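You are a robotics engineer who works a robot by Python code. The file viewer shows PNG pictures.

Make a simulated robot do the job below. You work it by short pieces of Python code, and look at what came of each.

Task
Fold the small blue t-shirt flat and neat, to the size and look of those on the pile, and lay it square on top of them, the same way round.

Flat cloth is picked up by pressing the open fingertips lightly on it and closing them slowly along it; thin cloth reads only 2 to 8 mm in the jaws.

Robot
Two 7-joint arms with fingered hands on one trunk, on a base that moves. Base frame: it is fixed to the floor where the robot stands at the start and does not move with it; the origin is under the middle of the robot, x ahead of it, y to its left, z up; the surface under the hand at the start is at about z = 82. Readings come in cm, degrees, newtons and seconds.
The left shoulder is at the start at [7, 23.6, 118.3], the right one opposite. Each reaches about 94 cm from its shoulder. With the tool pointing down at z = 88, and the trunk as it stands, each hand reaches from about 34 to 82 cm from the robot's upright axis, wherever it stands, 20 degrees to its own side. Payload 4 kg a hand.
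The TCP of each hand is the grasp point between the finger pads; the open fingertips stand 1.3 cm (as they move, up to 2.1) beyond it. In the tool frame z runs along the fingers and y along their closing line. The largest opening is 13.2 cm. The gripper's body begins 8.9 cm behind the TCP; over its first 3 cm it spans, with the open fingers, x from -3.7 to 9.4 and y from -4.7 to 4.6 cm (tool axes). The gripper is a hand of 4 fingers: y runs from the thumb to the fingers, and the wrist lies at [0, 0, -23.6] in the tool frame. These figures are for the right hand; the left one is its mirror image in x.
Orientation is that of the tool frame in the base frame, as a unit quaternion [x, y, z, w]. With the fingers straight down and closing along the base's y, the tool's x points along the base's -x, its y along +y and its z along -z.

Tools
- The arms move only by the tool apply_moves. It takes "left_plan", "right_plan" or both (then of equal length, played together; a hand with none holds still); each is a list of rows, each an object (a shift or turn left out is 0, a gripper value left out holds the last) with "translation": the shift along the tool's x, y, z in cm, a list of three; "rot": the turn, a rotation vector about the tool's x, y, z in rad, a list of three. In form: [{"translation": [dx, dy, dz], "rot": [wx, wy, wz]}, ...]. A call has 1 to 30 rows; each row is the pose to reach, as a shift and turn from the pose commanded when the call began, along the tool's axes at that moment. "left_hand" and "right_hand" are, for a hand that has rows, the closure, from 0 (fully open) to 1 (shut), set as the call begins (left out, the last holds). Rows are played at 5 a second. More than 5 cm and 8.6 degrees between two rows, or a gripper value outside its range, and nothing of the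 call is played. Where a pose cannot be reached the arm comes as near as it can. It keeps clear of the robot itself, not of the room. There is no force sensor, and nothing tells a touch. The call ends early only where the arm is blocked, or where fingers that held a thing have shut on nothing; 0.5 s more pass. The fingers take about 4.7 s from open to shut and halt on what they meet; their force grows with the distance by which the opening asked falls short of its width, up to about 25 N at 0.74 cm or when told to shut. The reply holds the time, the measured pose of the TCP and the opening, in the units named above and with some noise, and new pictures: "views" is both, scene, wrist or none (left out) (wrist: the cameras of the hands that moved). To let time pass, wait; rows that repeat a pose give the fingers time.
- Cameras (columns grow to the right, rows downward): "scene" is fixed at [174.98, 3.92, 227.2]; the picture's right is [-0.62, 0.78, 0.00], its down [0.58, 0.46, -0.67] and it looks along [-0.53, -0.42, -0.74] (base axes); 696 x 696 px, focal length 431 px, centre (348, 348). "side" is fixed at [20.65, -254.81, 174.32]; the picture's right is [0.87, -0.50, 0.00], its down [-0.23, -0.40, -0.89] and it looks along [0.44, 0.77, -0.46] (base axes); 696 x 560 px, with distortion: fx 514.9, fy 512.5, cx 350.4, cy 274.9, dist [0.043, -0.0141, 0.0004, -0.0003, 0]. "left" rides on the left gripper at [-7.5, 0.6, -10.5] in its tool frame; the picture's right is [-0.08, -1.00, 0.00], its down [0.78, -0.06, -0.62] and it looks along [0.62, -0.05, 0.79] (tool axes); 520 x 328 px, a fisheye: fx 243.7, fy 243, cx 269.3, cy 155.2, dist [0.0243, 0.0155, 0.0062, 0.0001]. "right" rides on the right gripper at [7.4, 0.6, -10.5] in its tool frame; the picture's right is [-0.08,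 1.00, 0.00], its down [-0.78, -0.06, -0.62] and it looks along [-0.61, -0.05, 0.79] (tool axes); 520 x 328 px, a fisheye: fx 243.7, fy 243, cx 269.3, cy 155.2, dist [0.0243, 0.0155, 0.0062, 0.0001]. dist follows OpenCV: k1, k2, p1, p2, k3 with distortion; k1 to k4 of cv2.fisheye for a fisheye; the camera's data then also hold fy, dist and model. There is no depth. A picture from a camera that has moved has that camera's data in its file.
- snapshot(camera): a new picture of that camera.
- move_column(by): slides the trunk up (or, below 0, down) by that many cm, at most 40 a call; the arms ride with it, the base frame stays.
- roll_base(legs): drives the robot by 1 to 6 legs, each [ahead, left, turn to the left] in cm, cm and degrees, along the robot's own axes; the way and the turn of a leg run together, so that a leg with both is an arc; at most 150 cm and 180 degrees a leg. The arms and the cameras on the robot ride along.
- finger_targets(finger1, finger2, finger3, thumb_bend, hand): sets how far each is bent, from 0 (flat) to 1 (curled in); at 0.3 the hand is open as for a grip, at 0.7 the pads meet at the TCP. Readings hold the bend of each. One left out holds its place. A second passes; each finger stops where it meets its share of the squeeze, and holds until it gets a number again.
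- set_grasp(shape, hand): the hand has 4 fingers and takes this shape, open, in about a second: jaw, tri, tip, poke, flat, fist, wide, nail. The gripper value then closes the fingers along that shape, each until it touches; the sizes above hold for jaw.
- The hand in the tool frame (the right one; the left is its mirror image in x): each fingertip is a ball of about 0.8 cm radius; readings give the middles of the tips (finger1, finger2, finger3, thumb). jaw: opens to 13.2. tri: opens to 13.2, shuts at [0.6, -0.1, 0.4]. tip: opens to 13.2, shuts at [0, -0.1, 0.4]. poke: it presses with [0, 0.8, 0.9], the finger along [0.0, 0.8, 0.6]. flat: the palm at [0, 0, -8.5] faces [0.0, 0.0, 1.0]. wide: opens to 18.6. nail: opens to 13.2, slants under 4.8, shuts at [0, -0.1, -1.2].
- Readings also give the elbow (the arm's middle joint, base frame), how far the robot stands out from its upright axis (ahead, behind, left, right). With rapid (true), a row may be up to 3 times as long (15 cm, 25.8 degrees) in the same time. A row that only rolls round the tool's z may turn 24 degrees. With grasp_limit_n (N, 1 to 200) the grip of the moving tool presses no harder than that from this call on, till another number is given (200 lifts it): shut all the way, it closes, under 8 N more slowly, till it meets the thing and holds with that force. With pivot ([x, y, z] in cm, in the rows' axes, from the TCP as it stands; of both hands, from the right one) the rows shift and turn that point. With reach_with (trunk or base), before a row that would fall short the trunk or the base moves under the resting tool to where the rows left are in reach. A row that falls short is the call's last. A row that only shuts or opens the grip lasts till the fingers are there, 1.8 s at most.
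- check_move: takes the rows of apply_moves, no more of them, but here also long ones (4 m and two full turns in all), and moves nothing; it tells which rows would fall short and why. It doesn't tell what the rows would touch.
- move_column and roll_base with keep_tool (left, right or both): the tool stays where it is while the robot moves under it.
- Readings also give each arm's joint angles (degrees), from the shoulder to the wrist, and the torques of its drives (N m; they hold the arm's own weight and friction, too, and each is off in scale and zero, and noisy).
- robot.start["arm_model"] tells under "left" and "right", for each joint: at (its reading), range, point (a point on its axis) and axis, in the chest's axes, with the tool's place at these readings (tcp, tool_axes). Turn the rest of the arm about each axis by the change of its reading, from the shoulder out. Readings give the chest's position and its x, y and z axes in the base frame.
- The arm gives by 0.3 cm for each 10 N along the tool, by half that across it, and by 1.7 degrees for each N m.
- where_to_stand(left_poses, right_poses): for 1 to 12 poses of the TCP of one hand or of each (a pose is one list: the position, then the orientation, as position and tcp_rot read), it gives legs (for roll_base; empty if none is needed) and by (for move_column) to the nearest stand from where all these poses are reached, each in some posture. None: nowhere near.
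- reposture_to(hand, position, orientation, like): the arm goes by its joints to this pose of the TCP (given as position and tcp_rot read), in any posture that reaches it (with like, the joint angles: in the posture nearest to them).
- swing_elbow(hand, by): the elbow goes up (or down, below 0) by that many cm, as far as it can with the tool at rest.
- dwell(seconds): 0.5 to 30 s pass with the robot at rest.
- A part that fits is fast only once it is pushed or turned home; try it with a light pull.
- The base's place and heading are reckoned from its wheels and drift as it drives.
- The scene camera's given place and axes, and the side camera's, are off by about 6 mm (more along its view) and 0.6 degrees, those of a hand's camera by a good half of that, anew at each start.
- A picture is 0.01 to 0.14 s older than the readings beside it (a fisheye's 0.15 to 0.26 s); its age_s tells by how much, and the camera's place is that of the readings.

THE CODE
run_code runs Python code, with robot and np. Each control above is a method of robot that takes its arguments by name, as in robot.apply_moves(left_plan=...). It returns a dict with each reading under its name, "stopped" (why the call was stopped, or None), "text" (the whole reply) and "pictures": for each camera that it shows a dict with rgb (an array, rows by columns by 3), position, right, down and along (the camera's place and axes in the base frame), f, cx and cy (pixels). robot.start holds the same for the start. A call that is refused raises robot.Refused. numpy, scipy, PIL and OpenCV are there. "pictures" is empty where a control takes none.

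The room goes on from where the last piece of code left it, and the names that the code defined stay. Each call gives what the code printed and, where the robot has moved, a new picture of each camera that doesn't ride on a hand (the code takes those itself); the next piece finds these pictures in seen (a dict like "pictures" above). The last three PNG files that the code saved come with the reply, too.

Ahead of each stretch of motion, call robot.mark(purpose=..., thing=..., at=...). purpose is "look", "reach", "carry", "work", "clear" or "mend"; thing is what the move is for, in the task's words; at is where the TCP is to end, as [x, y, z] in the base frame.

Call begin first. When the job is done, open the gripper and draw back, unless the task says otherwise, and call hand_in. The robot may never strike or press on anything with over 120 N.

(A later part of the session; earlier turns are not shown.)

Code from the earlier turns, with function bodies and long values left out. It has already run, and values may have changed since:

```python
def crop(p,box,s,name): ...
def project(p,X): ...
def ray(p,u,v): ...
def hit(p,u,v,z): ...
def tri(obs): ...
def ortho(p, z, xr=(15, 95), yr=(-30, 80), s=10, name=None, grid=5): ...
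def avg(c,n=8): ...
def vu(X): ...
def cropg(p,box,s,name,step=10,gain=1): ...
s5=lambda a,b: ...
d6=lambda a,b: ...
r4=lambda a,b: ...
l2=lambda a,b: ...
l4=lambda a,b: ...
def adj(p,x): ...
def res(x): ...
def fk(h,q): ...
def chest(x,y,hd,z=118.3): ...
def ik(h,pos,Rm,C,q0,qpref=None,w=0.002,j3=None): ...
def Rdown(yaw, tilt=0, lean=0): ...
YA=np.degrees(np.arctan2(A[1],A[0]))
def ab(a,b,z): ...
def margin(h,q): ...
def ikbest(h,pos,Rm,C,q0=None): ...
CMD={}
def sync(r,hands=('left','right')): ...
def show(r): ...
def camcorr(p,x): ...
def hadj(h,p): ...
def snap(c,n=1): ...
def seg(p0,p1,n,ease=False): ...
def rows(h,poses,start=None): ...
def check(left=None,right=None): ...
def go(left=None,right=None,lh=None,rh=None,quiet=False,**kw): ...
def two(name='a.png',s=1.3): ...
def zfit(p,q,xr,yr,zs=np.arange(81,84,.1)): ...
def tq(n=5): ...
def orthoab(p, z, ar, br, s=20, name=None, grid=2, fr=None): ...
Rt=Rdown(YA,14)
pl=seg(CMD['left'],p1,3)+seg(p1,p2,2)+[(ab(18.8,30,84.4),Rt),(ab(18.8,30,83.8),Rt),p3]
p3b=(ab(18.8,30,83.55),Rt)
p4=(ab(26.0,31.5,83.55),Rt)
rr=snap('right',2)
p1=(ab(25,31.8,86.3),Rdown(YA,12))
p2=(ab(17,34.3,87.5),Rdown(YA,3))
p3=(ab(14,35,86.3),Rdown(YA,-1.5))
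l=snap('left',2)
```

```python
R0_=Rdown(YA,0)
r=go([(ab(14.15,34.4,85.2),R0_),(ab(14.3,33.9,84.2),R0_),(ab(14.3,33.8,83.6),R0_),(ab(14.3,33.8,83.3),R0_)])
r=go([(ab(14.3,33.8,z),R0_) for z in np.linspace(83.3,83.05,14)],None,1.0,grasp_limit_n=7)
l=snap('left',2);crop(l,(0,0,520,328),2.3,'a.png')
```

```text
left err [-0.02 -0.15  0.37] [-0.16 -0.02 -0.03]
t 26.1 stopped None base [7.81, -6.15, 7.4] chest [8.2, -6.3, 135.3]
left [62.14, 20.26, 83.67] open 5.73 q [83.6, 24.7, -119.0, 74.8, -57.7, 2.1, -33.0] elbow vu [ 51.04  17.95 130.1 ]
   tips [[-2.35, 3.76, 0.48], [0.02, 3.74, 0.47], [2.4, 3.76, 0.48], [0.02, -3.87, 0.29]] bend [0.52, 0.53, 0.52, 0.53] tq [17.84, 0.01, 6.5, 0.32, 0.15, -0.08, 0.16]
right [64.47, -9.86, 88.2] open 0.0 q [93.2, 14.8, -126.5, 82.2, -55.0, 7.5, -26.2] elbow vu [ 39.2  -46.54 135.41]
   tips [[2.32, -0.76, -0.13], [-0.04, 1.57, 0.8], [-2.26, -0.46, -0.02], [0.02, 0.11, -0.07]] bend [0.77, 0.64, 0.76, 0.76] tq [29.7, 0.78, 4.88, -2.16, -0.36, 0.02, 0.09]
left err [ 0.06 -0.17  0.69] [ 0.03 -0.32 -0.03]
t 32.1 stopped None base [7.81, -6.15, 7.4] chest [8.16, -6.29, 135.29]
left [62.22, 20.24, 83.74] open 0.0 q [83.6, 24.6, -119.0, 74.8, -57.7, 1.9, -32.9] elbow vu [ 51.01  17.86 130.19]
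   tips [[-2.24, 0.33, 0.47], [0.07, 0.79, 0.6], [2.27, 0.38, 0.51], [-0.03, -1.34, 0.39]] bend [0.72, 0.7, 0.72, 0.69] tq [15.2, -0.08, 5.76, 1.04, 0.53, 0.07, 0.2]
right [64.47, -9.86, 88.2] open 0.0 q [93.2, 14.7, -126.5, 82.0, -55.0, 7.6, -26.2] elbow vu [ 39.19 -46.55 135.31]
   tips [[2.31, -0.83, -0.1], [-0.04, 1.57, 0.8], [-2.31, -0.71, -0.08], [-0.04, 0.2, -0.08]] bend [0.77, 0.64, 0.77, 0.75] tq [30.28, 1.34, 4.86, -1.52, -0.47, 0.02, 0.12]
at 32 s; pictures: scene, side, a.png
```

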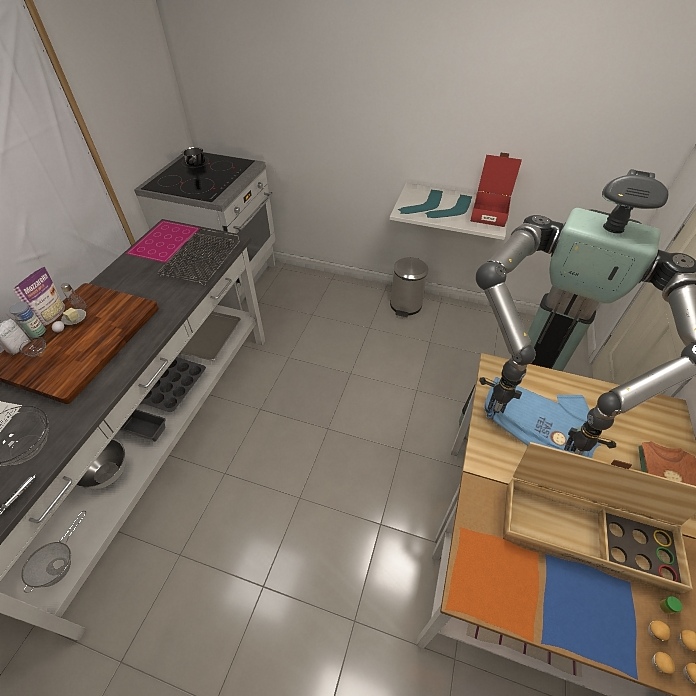

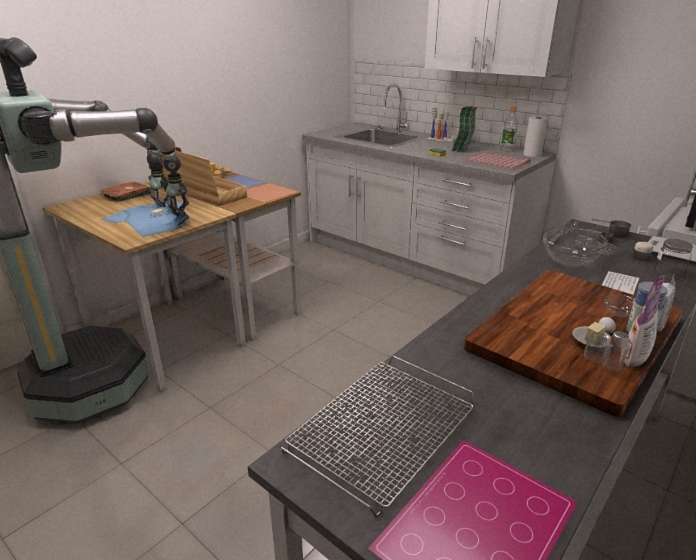

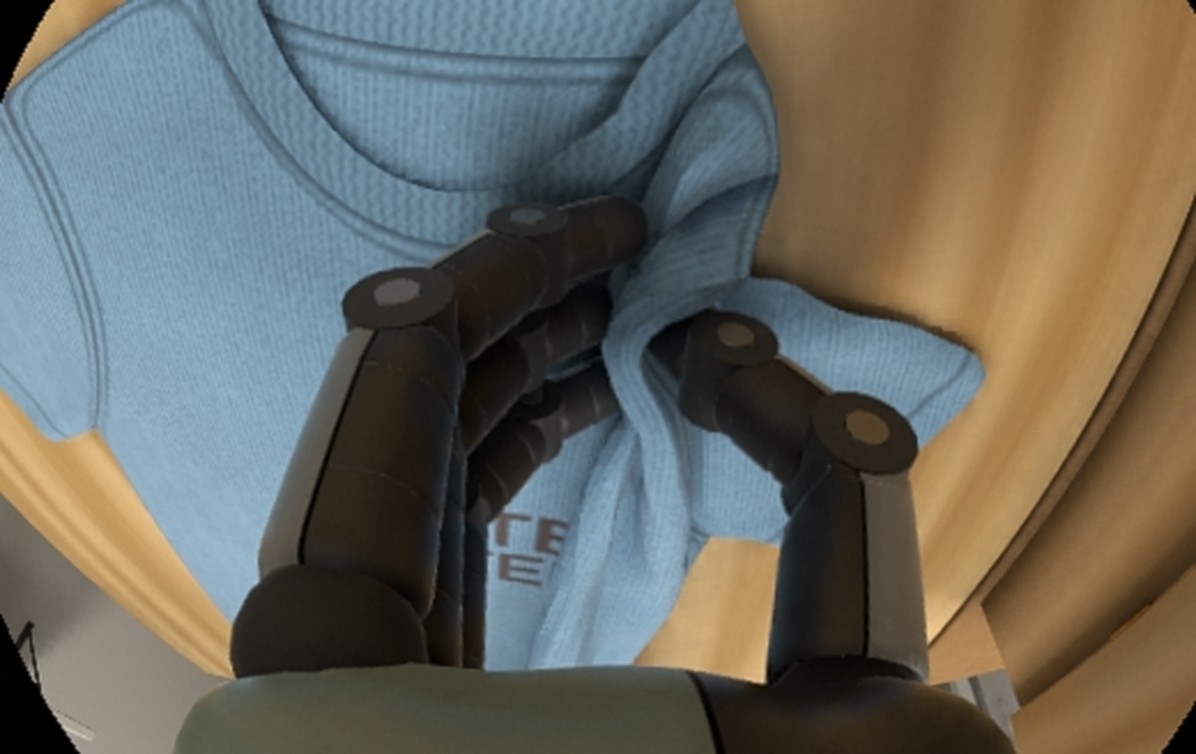

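```python
robot.mark(purpose='work',thing='small blue t-shirt',at=[round(v,1) for v in ab(-9.5,36,84.5)])
pl=[(ab(a,b,z),Rdown(YA,t)) for a,b,z,t in [(14.3,33.9,84.5,0),(14.4,34.3,86.5,0),(14.7,34.8,89,1),(15.2,35.3,92,2),(15.9,35.6,95,4),(16.7,35.8,98,6),(17.5,35.9,101,8),(18.2,35.9,103.5,9.5),(18.6,35.9,105,10.5)]]
pr=[(ab(a,b,z),Rdown(YA,t)) for a,b,z,t in [(10.5,3.8,88.3,0),(11.2,3.8,89.2,0),(12.3,3.8,91,1),(13.8,3.8,93.3,2),(15.2,3.8,96.2,4),(16.4,3.8,99.2,6),(17.4,3.8,102.2,8),(18.2,3.8,104.7,9.5),(18.6,3.8,106.2,10.5)]]
r=go(pl,pr)
l,rr=two()
d=snap('side',6);cropg(d,(80,140,240,250),7,'b.png')
s=snap('scene',3);cropg(s,(460,330,660,480),5,'c.png')
```

```text
left err [-0.06 -0.1   0.15] [ 0.14  0.4  -0.2 ]
right err [-0.1   0.03  0.23] [-0.09 -0.04  0.18]
t 34.4 stopped None base [7.81, -6.15, 7.4] chest [8.3, -6.2, 135.35]
left [65.85, 23.28, 105.15] open 0.0 q [105.3, 35.1, -112.1, 92.4, -71.5, 2.7, -28.5] elbow vu [ 49.26  23.99 142.18]
   tips [[-2.24, 0.33, 0.47], [0.07, 0.79, 0.6], [2.27, 0.38, 0.51], [-0.03, -1.34, 0.39]] bend [0.72, 0.69, 0.72, 0.69] tq [19.23, 0.4, 8.54, -1.26, -0.18, -0.41, 0.16]
right [72.69, -7.95, 106.43] open 0.0 q [110.7, 16.5, -120.9, 83.5, -62.3, 12.9, -27.3] elbow vu [ 37.25 -47.   145.89]
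   tips [[2.28, -0.88, -0.02], [0.02, 1.64, 0.92], [-2.31, -0.71, -0.08], [-0.04, 0.2, -0.08]] bend [0.77, 0.64, 0.77, 0.75] tq [30.48, 2.49, 4.92, -4.36, -0.81, -0.33, 0.09]
at 36 s; pictures: scene, side, a.png, b.png, c.png
```

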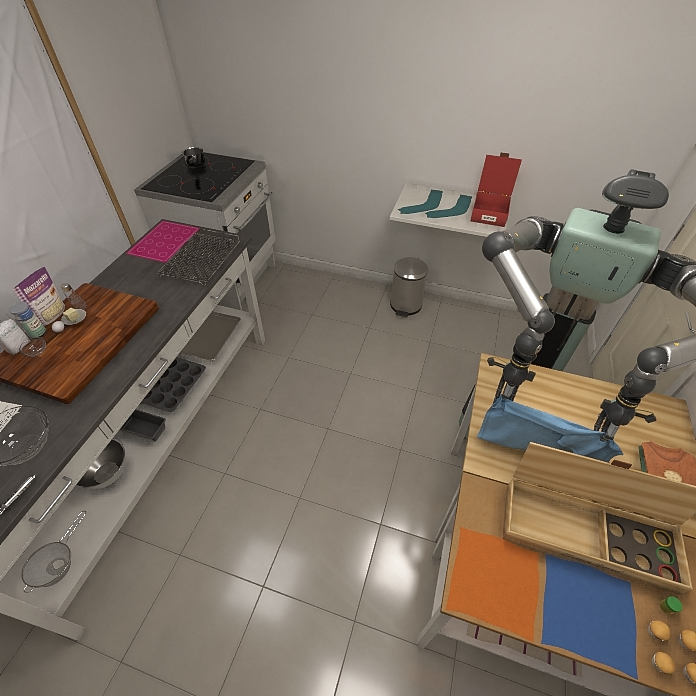

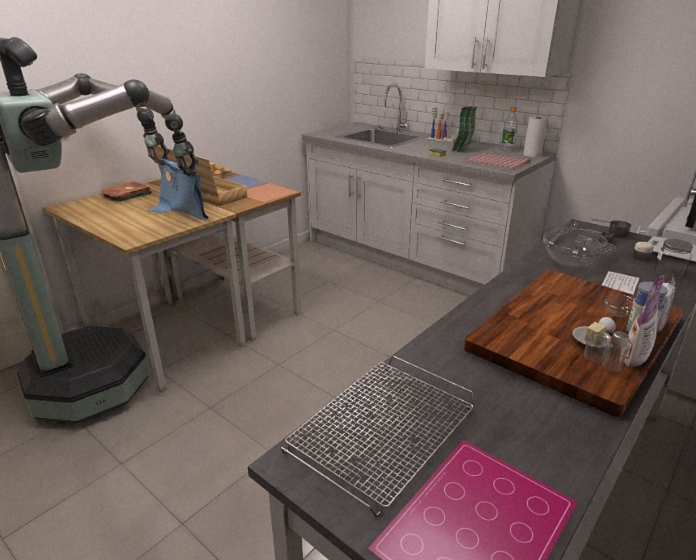

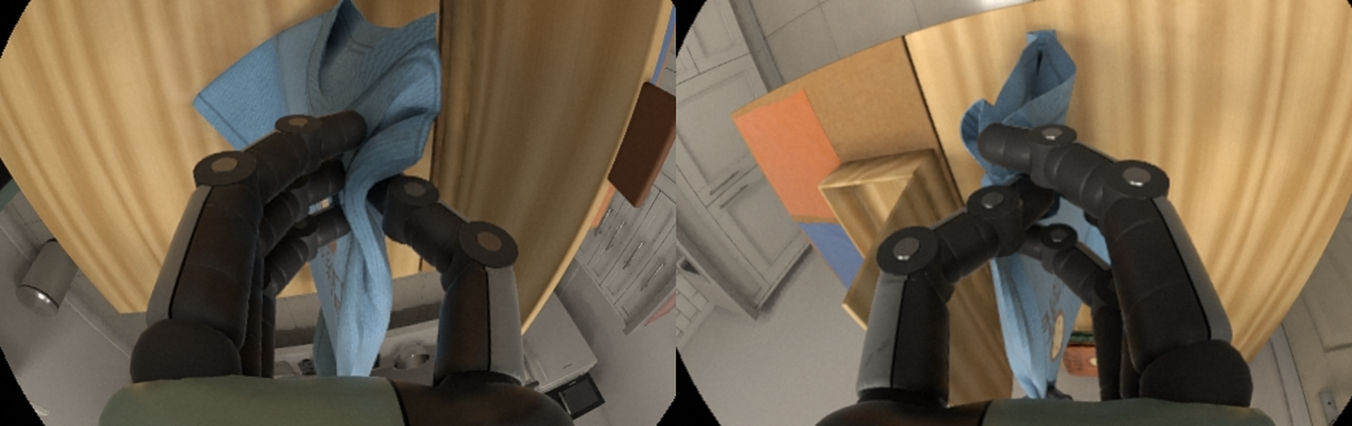

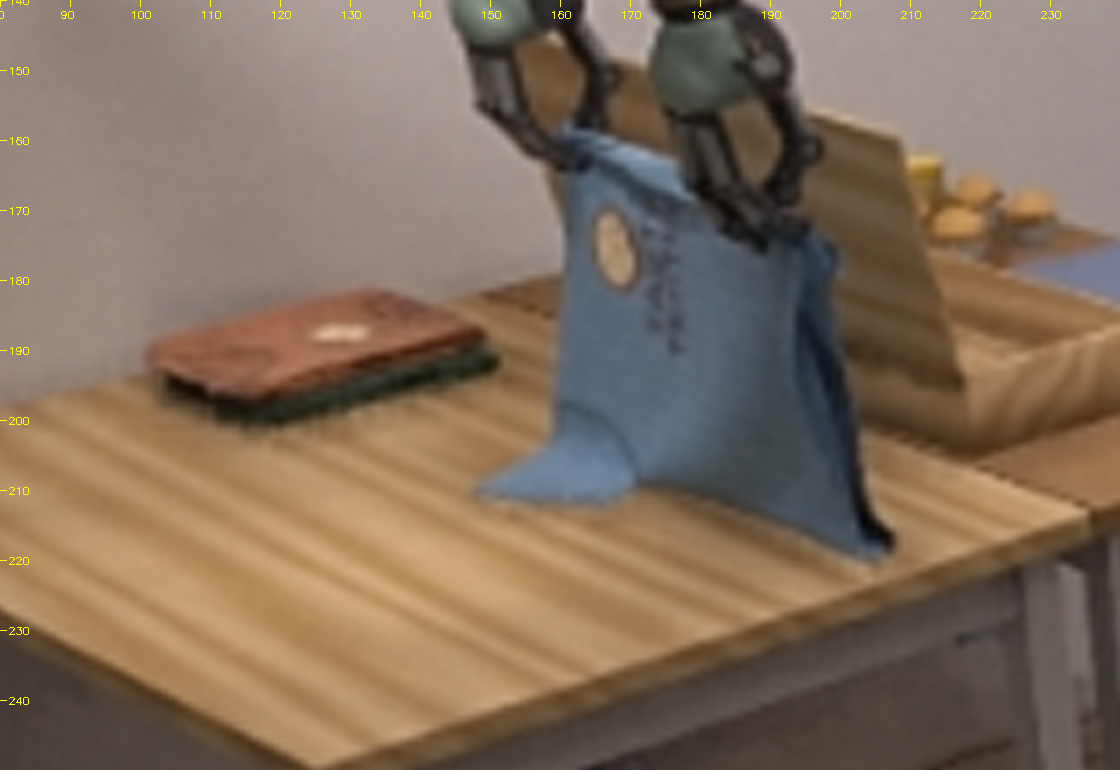

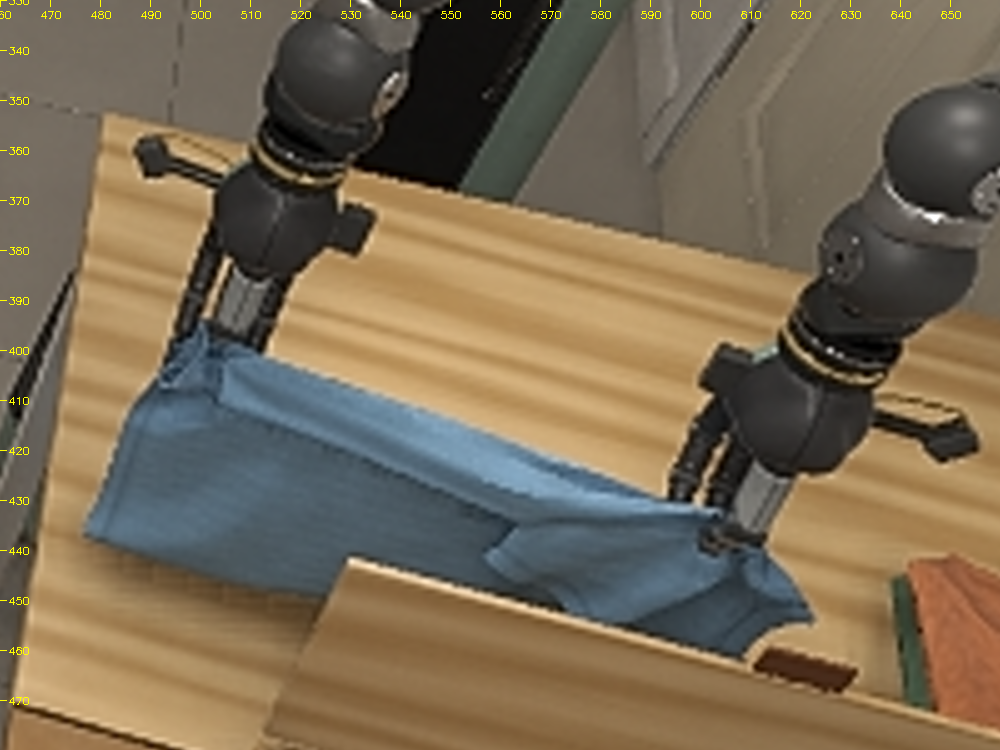

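```python
W=[(19.5,106.8,11.5),(21,109.5,13.5),(22.5,112.5,16),(23.7,115,18),(24.5,116.8,19.5),(24.8,117.6,20),(24.8,117.8,20)]
pl=[(ab(a,35.9,z),Rdown(YA,t)) for a,z,t in W]; pr=[(ab(a,3.9,z+1.2),Rdown(YA,t)) for a,z,t in W]
check(pl,pr)
r=go(pl,pr)
l,rr=two()
d=snap('side',6);cropg(d,(90,110,250,240),7,'b.png')
s=snap('scene',3);cropg(s,(460,330,680,490),5,'c.png')
```

```text
every row is in reach
left fingertips at the last pose, as now bent (base frame): [[71.3, 26.8, 117.4], [71.3, 24.5, 117.1], [72.2, 22.3, 117.3], [73.2, 24.9, 118.0]]
right fingertips at the last pose, as now bent (base frame): [[80.0, -8.7, 119.6], [77.5, -6.9, 117.8], [78.8, -4.2, 119.5], [78.5, -6.7, 119.2]]
left err [-0.04 -0.14  0.17] [-0.18 -0.18 -0.03]
right err [-0.03  0.    0.17] [-0.06 -0.18  0.24]
t 37.3 stopped None base [7.81, -6.15, 7.4] chest [8.31, -6.2, 135.35]
left [71.93, 24.57, 117.97] open 0.0 q [117.9, 32.5, -112.9, 86.5, -72.8, 6.7, -31.7] elbow vu [ 47.5   22.92 148.71]
   tips [[-2.24, 0.33, 0.47], [0.07, 0.79, 0.6], [2.27, 0.38, 0.51], [-0.03, -1.34, 0.39]] bend [0.72, 0.69, 0.72, 0.69] tq [19.7, -1.15, 8.6, -2.61, 0.0, -0.52, 0.2]
right [78.79, -6.55, 119.17] open 0.0 q [119.9, 14.2, -118.5, 75.3, -65.2, 16.2, -32.4] elbow vu [ 35.63 -45.25 151.21]
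   tips [[2.28, -0.88, -0.02], [0.02, 1.64, 0.92], [-2.31, -0.71, -0.08], [-0.04, 0.2, -0.08]] bend [0.77, 0.64, 0.77, 0.75] tq [31.39, 3.08, 4.6, -5.32, -0.52, -0.53, 0.13]
at 44 s; pictures: scene, side, a.png, b.png, c.png
```

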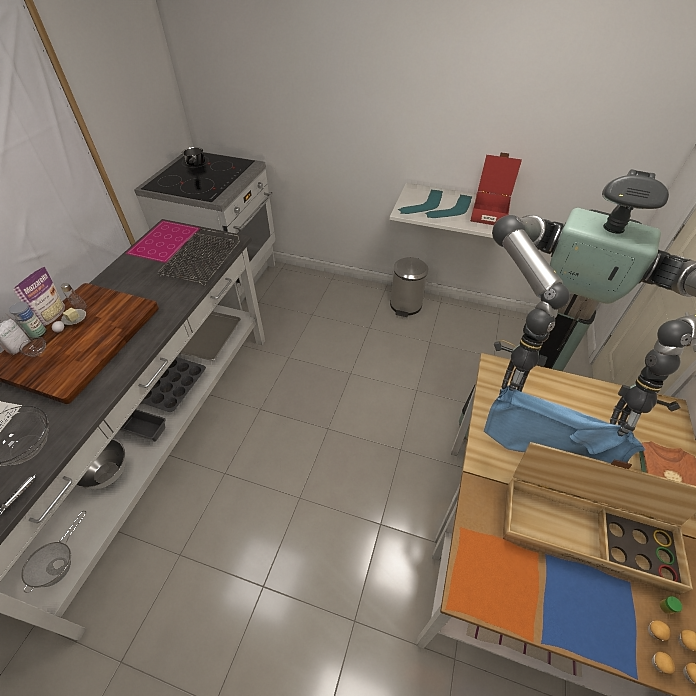

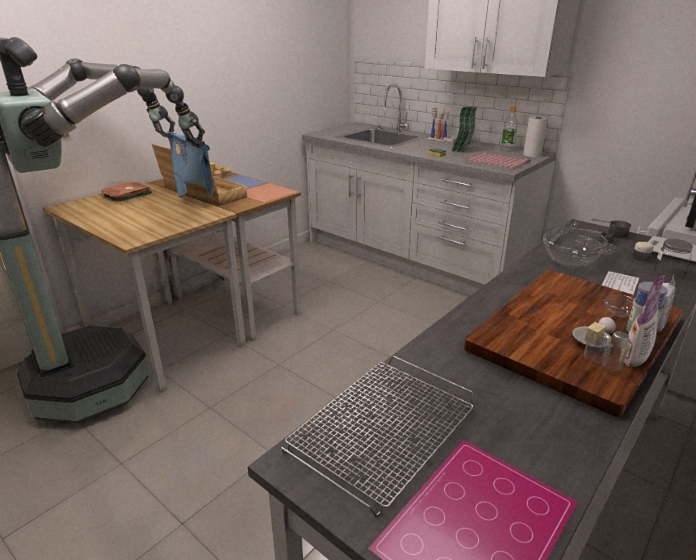

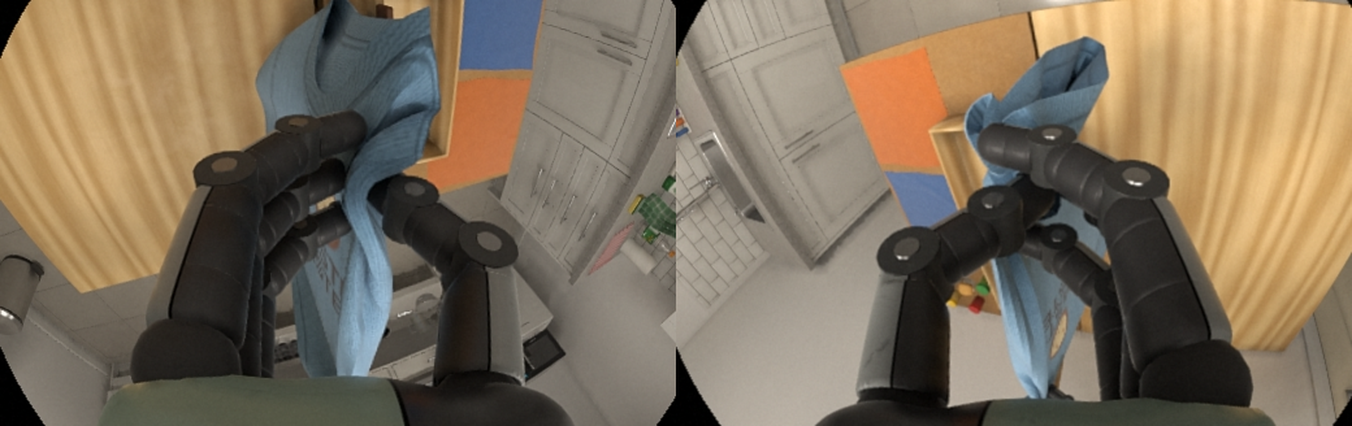

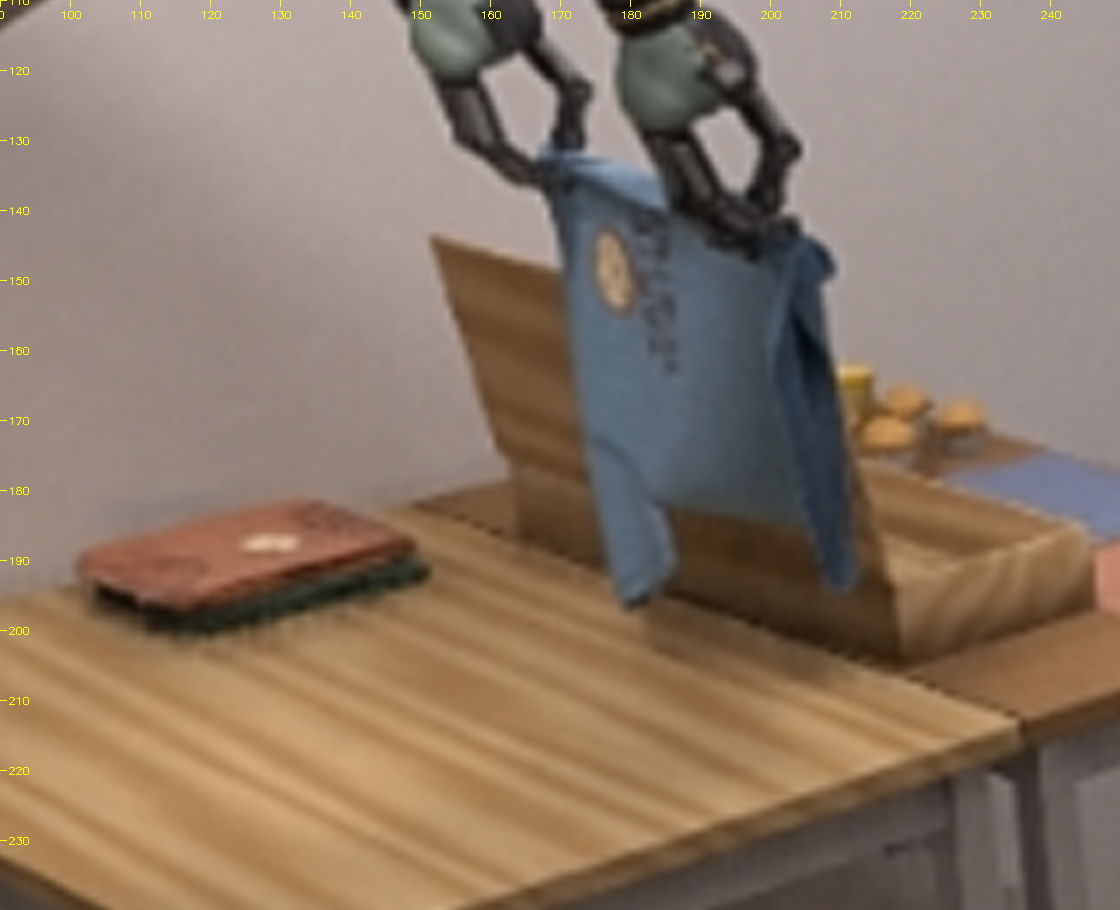

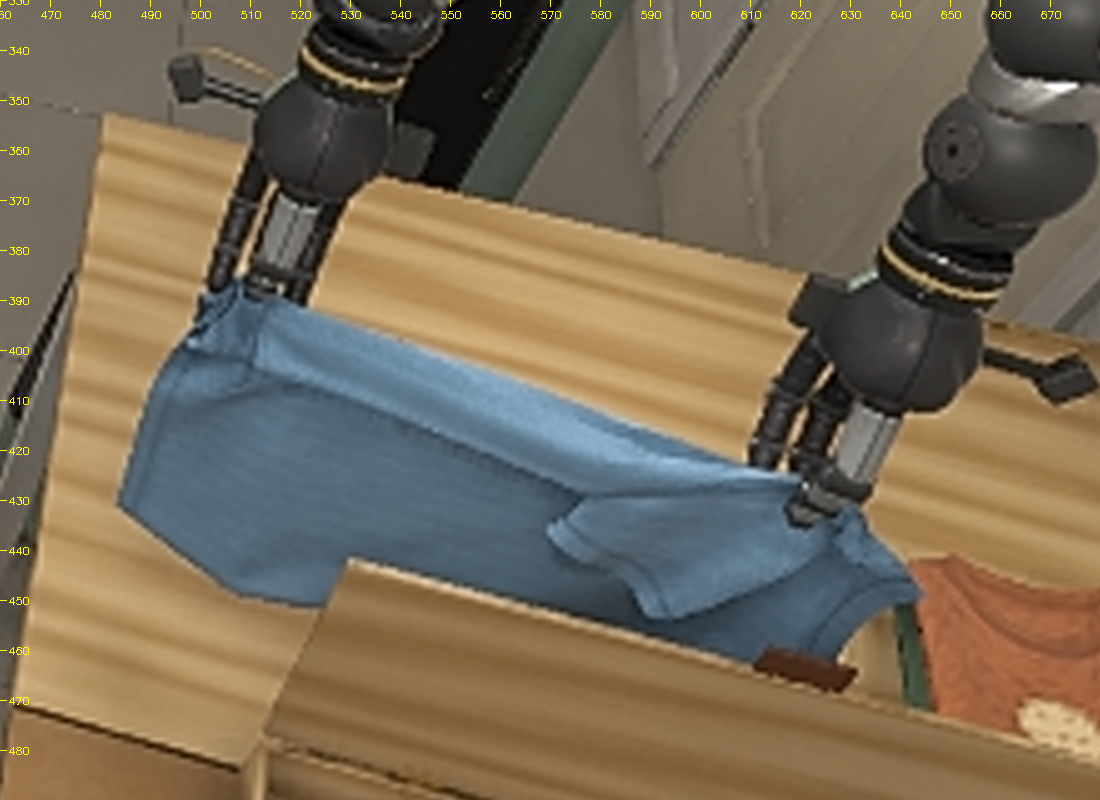

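```python
W=[(24.5,117.1),(23.4,115.6),(21.5,114),(19,112),(16.2,109.7),(13.2,107.2),(10.2,104.7),(7.4,102),(4.7,99.2),(2,96.4),(-0.7,93.6),(-3.3,90.9),(-5.6,88.6),(-7.4,86.8),(-8.7,85.6),(-9.3,85.0)]
n=len(W)
pl=[(ab(a,35.9,z),Rdown(YA,20+10*(i+1)/n)) for i,(a,z) in enumerate(W)]
pr=[(ab(a-1.5*(i+1)/n,3.9,z+1.2*(1-(i+1)/n)),Rdown(YA,20+10*(i+1)/n)) for i,(a,z) in enumerate(W)]
c=check(pl,pr)
assert 'every row is in reach' in c['text']
r=go(pl,pr)
l,rr=two()
d=snap('side',3);cropg(d,(60,160,220,255),7,'b.png')
s=snap('scene',2);cropg(s,(460,330,660,480),5,'c.png')
```

```text
every row is in reach
left fingertips at the last pose, as now bent (base frame): [[38.1, 19.6, 84.5], [38.2, 17.3, 84.2], [39.0, 15.1, 84.5], [39.9, 17.6, 85.4]]
right fingertips at the last pose, as now bent (base frame): [[45.2, -16.3, 85.7], [43.1, -14.4, 83.6], [44.1, -11.8, 85.5], [43.8, -14.3, 85.1]]
left err [-0.07 -0.01  0.11] [0.01 0.15 0.08]
right err [-0.06 -0.02  0.1 ] [-0.09 -0.28  0.29]
t 51.7 stopped None base [7.81, -6.15, 7.4] chest [8.06, -6.26, 135.31]
left [38.59, 17.39, 85.11] open 0.0 q [70.5, 35.0, -127.6, 131.8, -69.5, -73.3, 13.3] elbow vu [ 47.57  24.58 123.52]
   tips [[-2.24, 0.33, 0.47], [0.07, 0.79, 0.6], [2.27, 0.38, 0.51], [-0.03, -1.34, 0.39]] bend [0.72, 0.69, 0.72, 0.69] tq [11.58, 2.54, 4.31, 6.0, -0.17, -0.36, 0.16]
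right [43.99, -14.2, 85.1] open 0.0 q [74.8, 20.3, -130.5, 128.4, -70.5, -68.5, 16.5] elbow vu [ 35.99 -49.32 124.59]
   tips [[2.28, -0.88, -0.02], [0.02, 1.64, 0.92], [-2.31, -0.71, -0.08], [0.03, 0.32, -0.15]] bend [0.77, 0.64, 0.77, 0.75] tq [19.62, 2.12, 2.61, 3.55, -0.84, -0.28, 0.13]
at 52 s; pictures: scene, side, a.png, b.png, c.png
```

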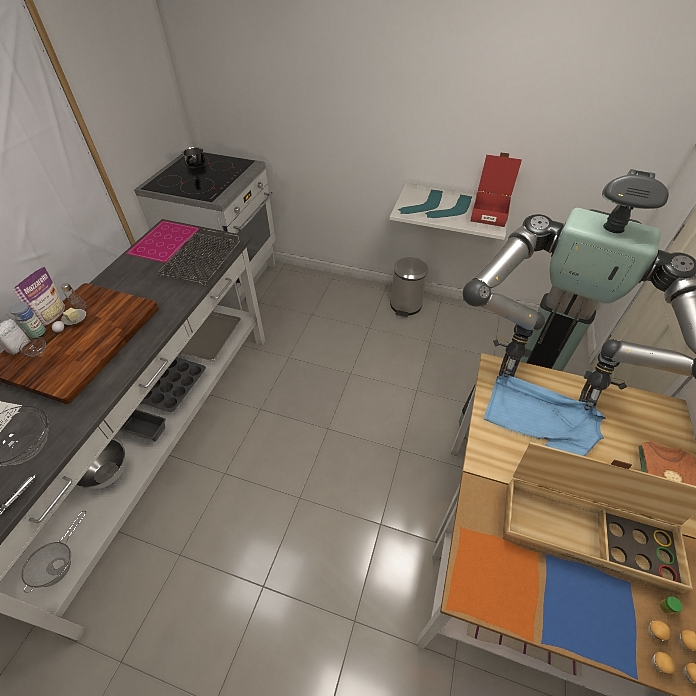

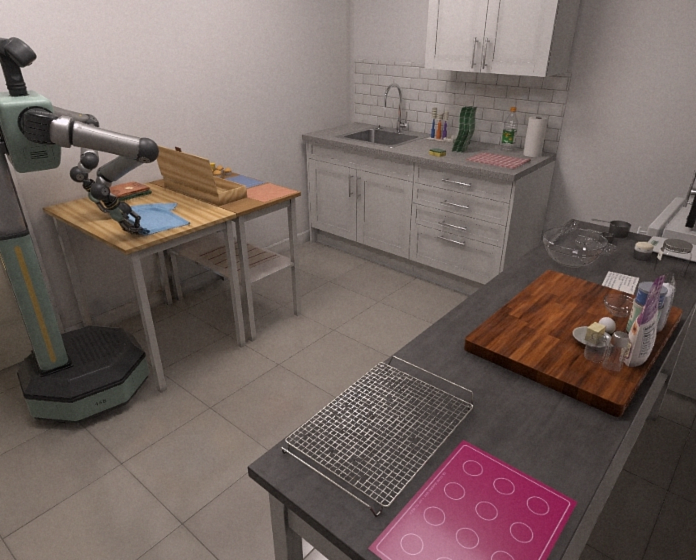

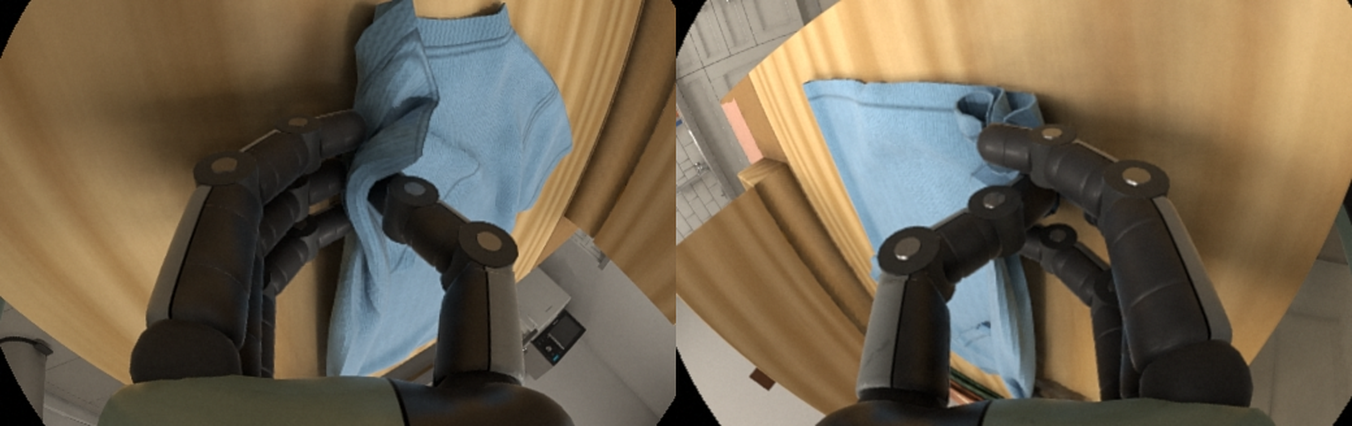

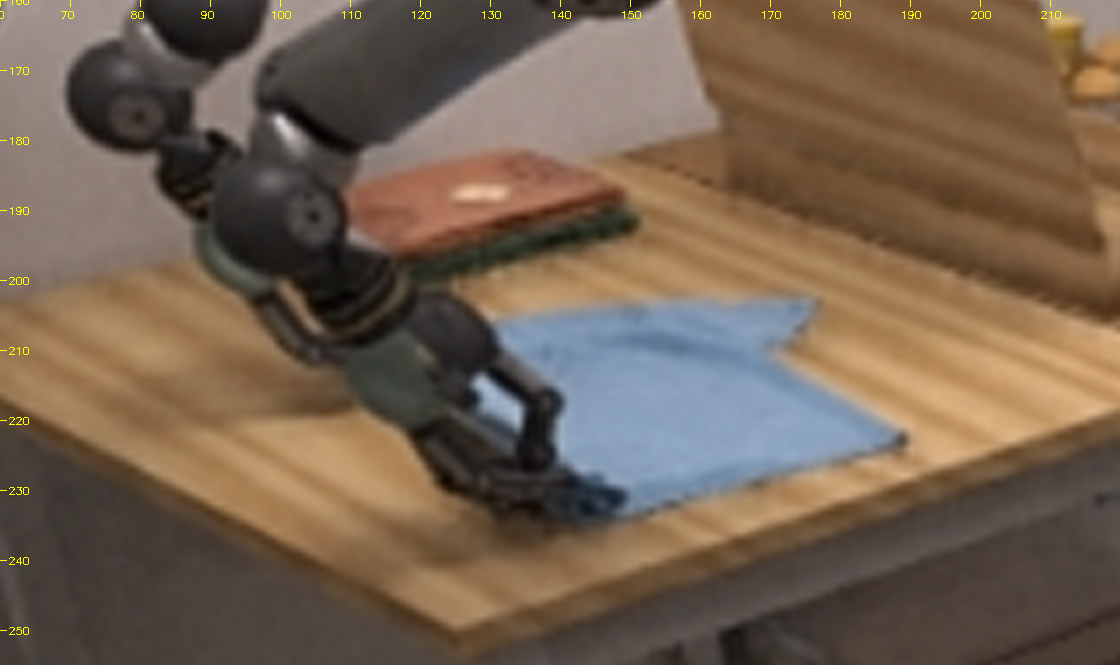

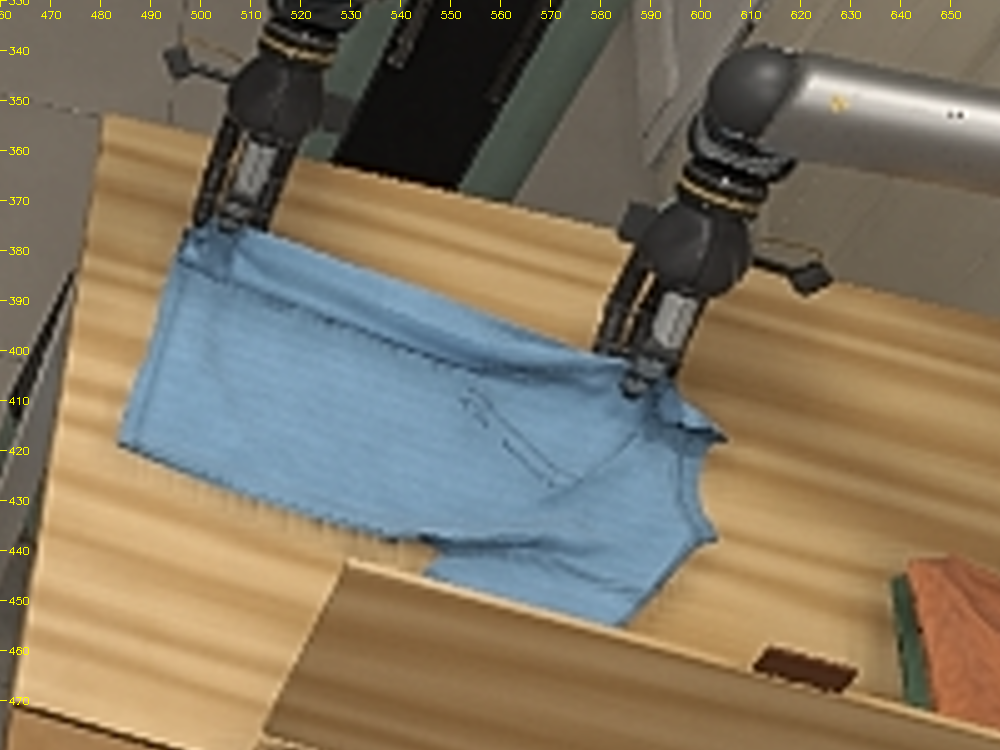

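```python
l=snap('left',3);rr=snap('right',3);s=snap('scene',6)
crop(l,(180,0,480,300),3.5,'a.png');crop(rr,(80,30,380,320),3.5,'b.png')
orthoab(s,82.5,(-18,24),(-6,50),s=20,name='c.png');
```

```text
at 52 s; pictures: a.png, b.png, c.png
```

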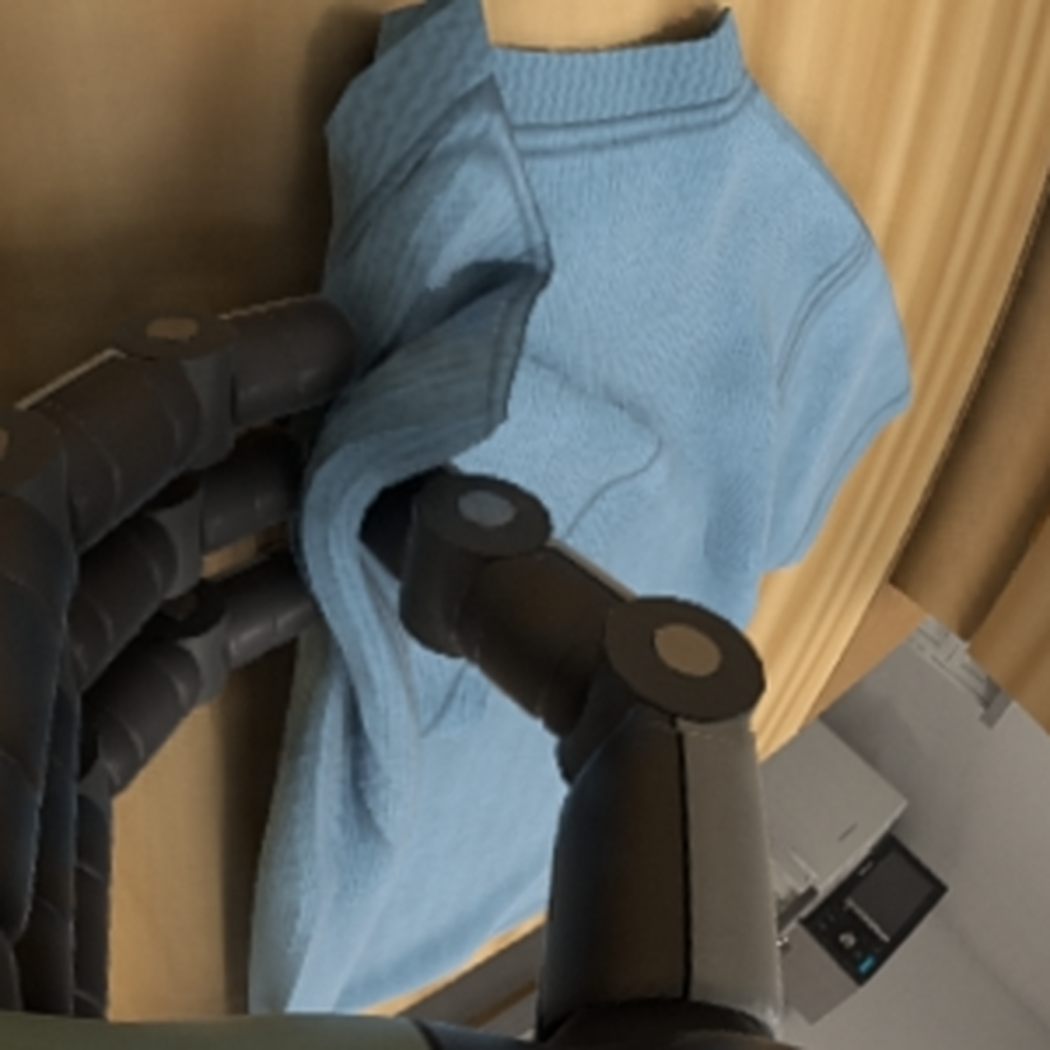

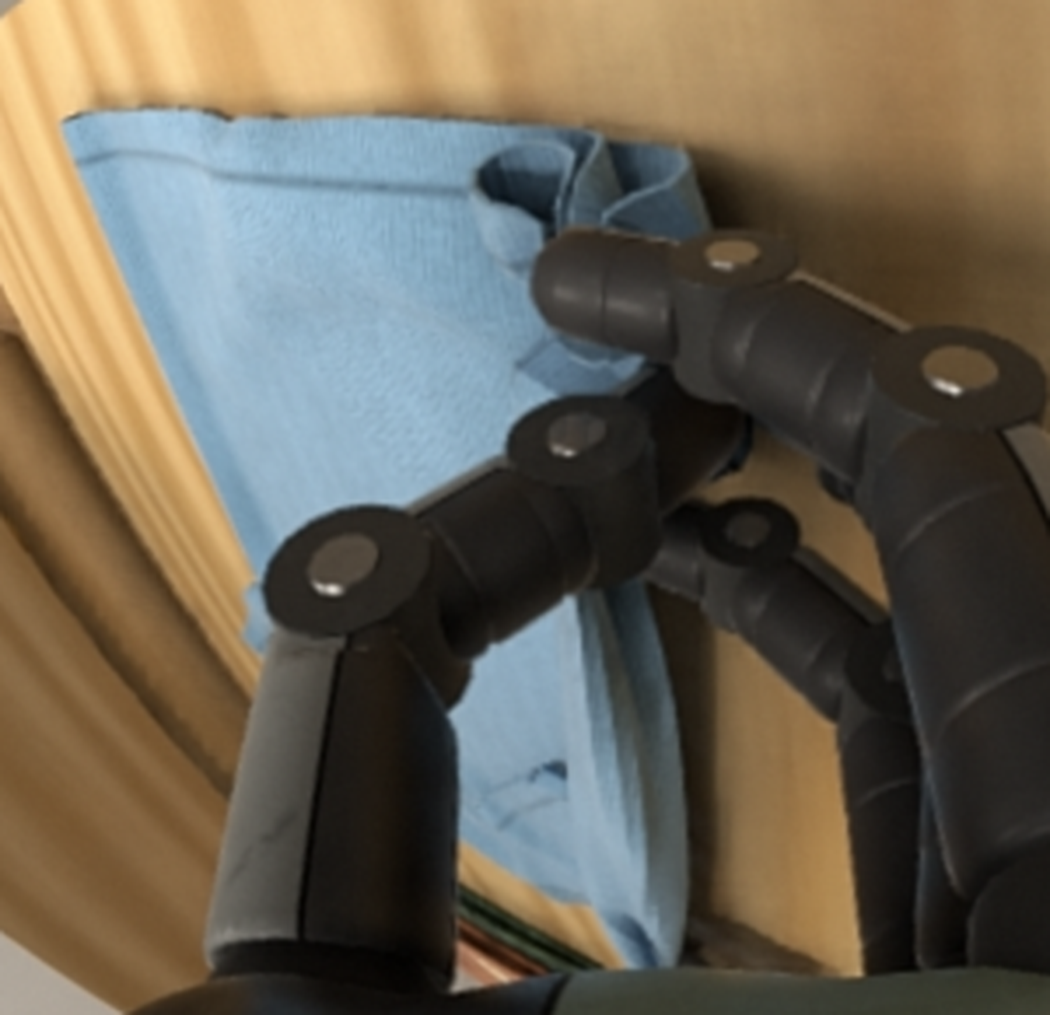

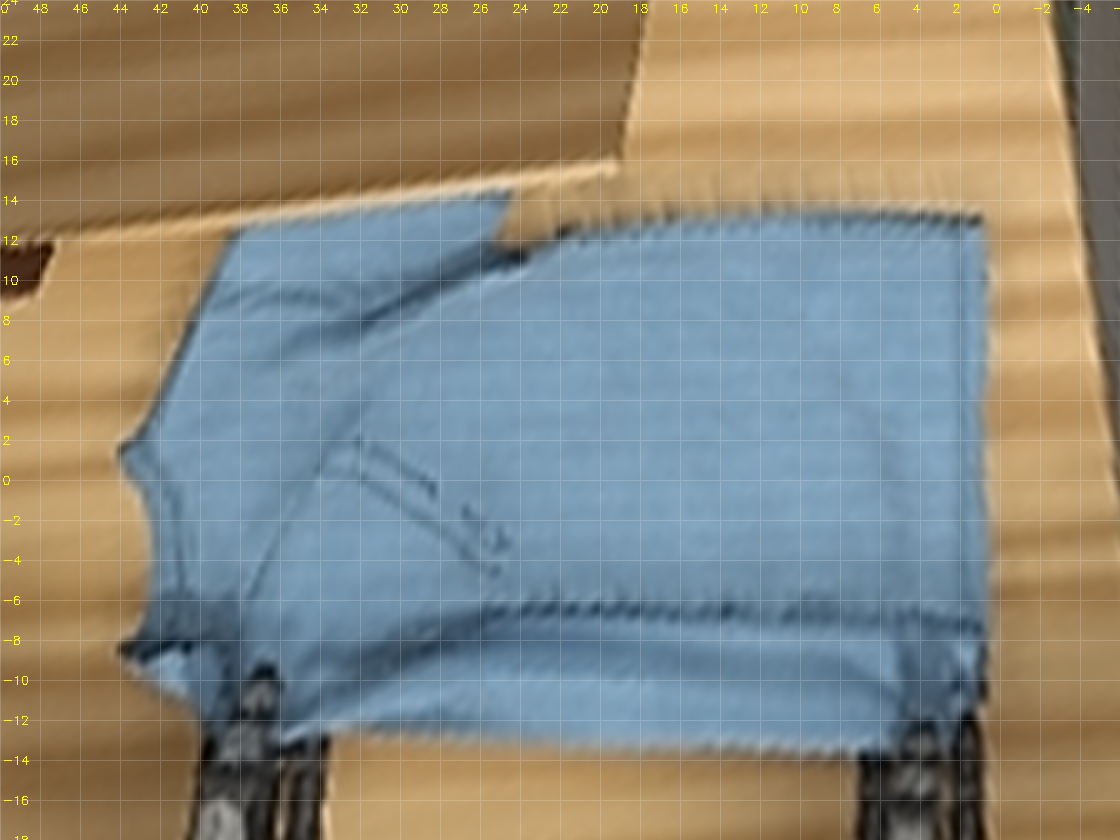

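```python
robot.mark(purpose='clear',thing='small blue t-shirt',at=[round(v,1) for v in ab(-16,36,92)])
W=[(0,85.0,30),(-0.2,85.0,29),(-0.6,85.0,27),(-1.3,85.0,24),(-2.3,84.9,21),(-3.5,84.9,18),(-4.8,84.9,15),(-6,85.1,12),(-7,85.8,10),(-7.5,87.5,8),(-7.3,90,6),(-6.5,92.5,5)]
pl=[(ab(-9.3+a,35.9,z),Rdown(YA,t)) for a,z,t in W]
pr=[(ab(-10.8+a*0.85,3.9,z+0.2),Rdown(YA,t)) for a,z,t in W]
c=check(pl,pr)
assert 'every row is in reach' in c['text']
r=go(pl,pr,0.72,0.72)
l=snap('left',2);rr=snap('right',2);s=snap('scene',4)
crop(l,(0,0,520,328),2.3,'a.png');crop(rr,(0,0,520,328),2.3,'b.png')
orthoab(s,82.5,(-18,24),(-6,50),s=20,name='c.png');
```

```text
left hand would fall short: row 12 (row 12: joint 4, 5 at its end (1 is at the shoulder); short by 1.5 cm and 0.0 degrees; the last pose is in reach with the trunk moved by 5.0 cm; with reach_with the robot looks for a place from which the rows are in reach)
left fingertips at the last pose, as now bent (base frame): [[31.5, 18.2, 92.1], [31.5, 15.8, 92.0], [32.4, 13.6, 92.1], [33.5, 16.2, 92.3]]
right fingertips at the last pose, as now bent (base frame): [[39.9, -17.5, 93.0], [37.1, -15.7, 91.8], [38.8, -13.0, 92.9], [38.3, -15.5, 93.0]]
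Traceback (most recent call last):
  File "code29", line 7, in <module>
    assert 'every row is in reach' in c['text']
           ^^^^^^^^^^^^^^^^^^^^^^^^^^^^^^^^^^^^
AssertionError
at 52 s; pictures: scene, side
```

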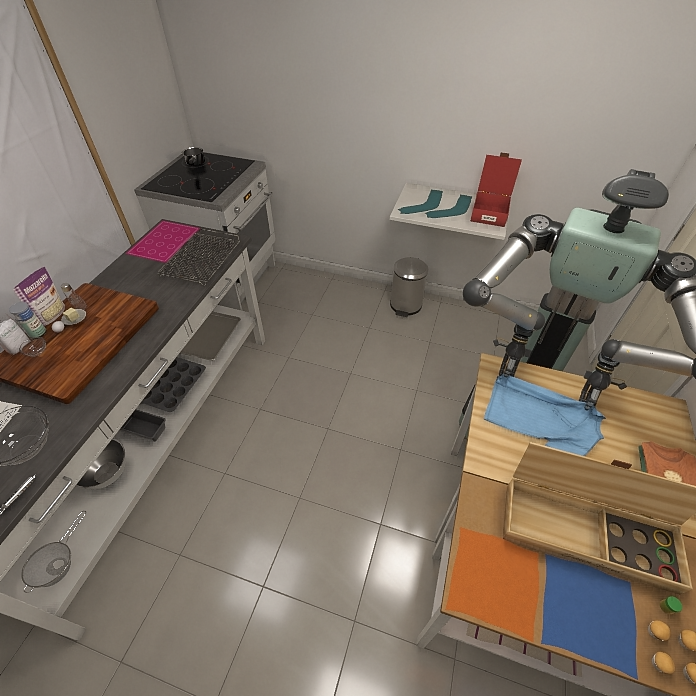

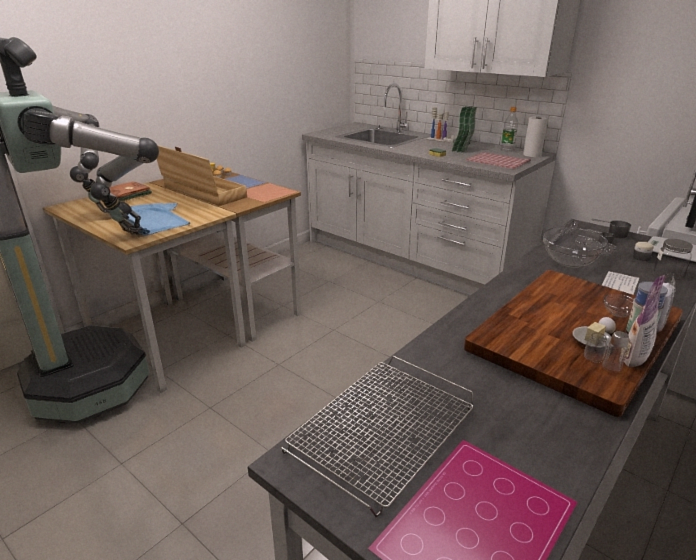

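```python
W=[(0,85.0,30),(0,85.0,29.5),(-0.2,85.0,28.5),(-0.6,85.0,27),(-1.3,85.0,24),(-2.3,84.9,21),(-3.5,84.9,18),(-4.8,84.9,15),(-6,85.1,12),(-6.8,85.8,9),(-7.1,87.5,6),(-6.6,89.5,3),(-5.8,91,1)]
pl=[(ab(-9.3+a,35.9,z),Rdown(YA,t)) for a,z,t in W]
pr=[(ab(-10.8+a*0.85,3.9,z+0.2),Rdown(YA,t)) for a,z,t in W]
c=check(pl,pr)
assert 'every row is in reach' in c['text']
r=go(pl,pr,0.72,0.72)
l=snap('left',2);rr=snap('right',2);s=snap('scene',4)
crop(l,(0,0,520,328),2.3,'a.png');crop(rr,(0,0,520,328),2.3,'b.png')
orthoab(s,82.5,(-18,24),(-6,50),s=20,name='c.png');
```

```text
every row is in reach
left fingertips at the last pose, as now bent (base frame): [[32.1, 18.3, 90.6], [32.1, 15.9, 90.5], [33.0, 13.8, 90.6], [34.2, 16.4, 90.8]]
right fingertips at the last pose, as now bent (base frame): [[40.5, -17.3, 91.5], [37.6, -15.6, 90.4], [39.3, -12.9, 91.4], [38.9, -15.3, 91.5]]
left err [-0.04 -0.08  0.2 ] [ 0.13  0.12 -0.19]
right err [-0.04 -0.03  0.17] [ 0.14 -0.04 -0.03]
t 54.9 stopped None base [7.81, -6.15, 7.4] chest [8.08, -6.25, 135.27]
left [32.95, 16.08, 91.2] open 3.63 q [86.3, 41.5, -120.4, 140.7, -70.3, -27.7, 9.9] elbow vu [ 48.36  27.62 131.9 ]
   tips [[-2.32, 2.62, 0.47], [-0.03, 2.78, 0.42], [2.34, 2.57, 0.59], [0.0, -2.81, 0.36]] bend [0.59, 0.59, 0.59, 0.59] tq [12.21, 0.62, 6.0, 4.66, 0.01, 0.02, 0.25]
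right [39.19, -15.26, 91.37] open 3.68 q [88.6, 28.3, -119.3, 135.3, -68.9, -23.1, 8.5] elbow vu [ 35.21 -53.61 133.  ]
   tips [[2.29, 2.64, 0.52], [0.0, 2.7, 0.58], [-2.27, 2.69, 0.52], [-0.01, -2.77, 0.46]] bend [0.59, 0.59, 0.59, 0.59] tq [20.91, 1.74, 4.2, 2.23, -0.54, 0.03, 0.19]
at 55 s; pictures: scene, side, a.png, b.png, c.png
```

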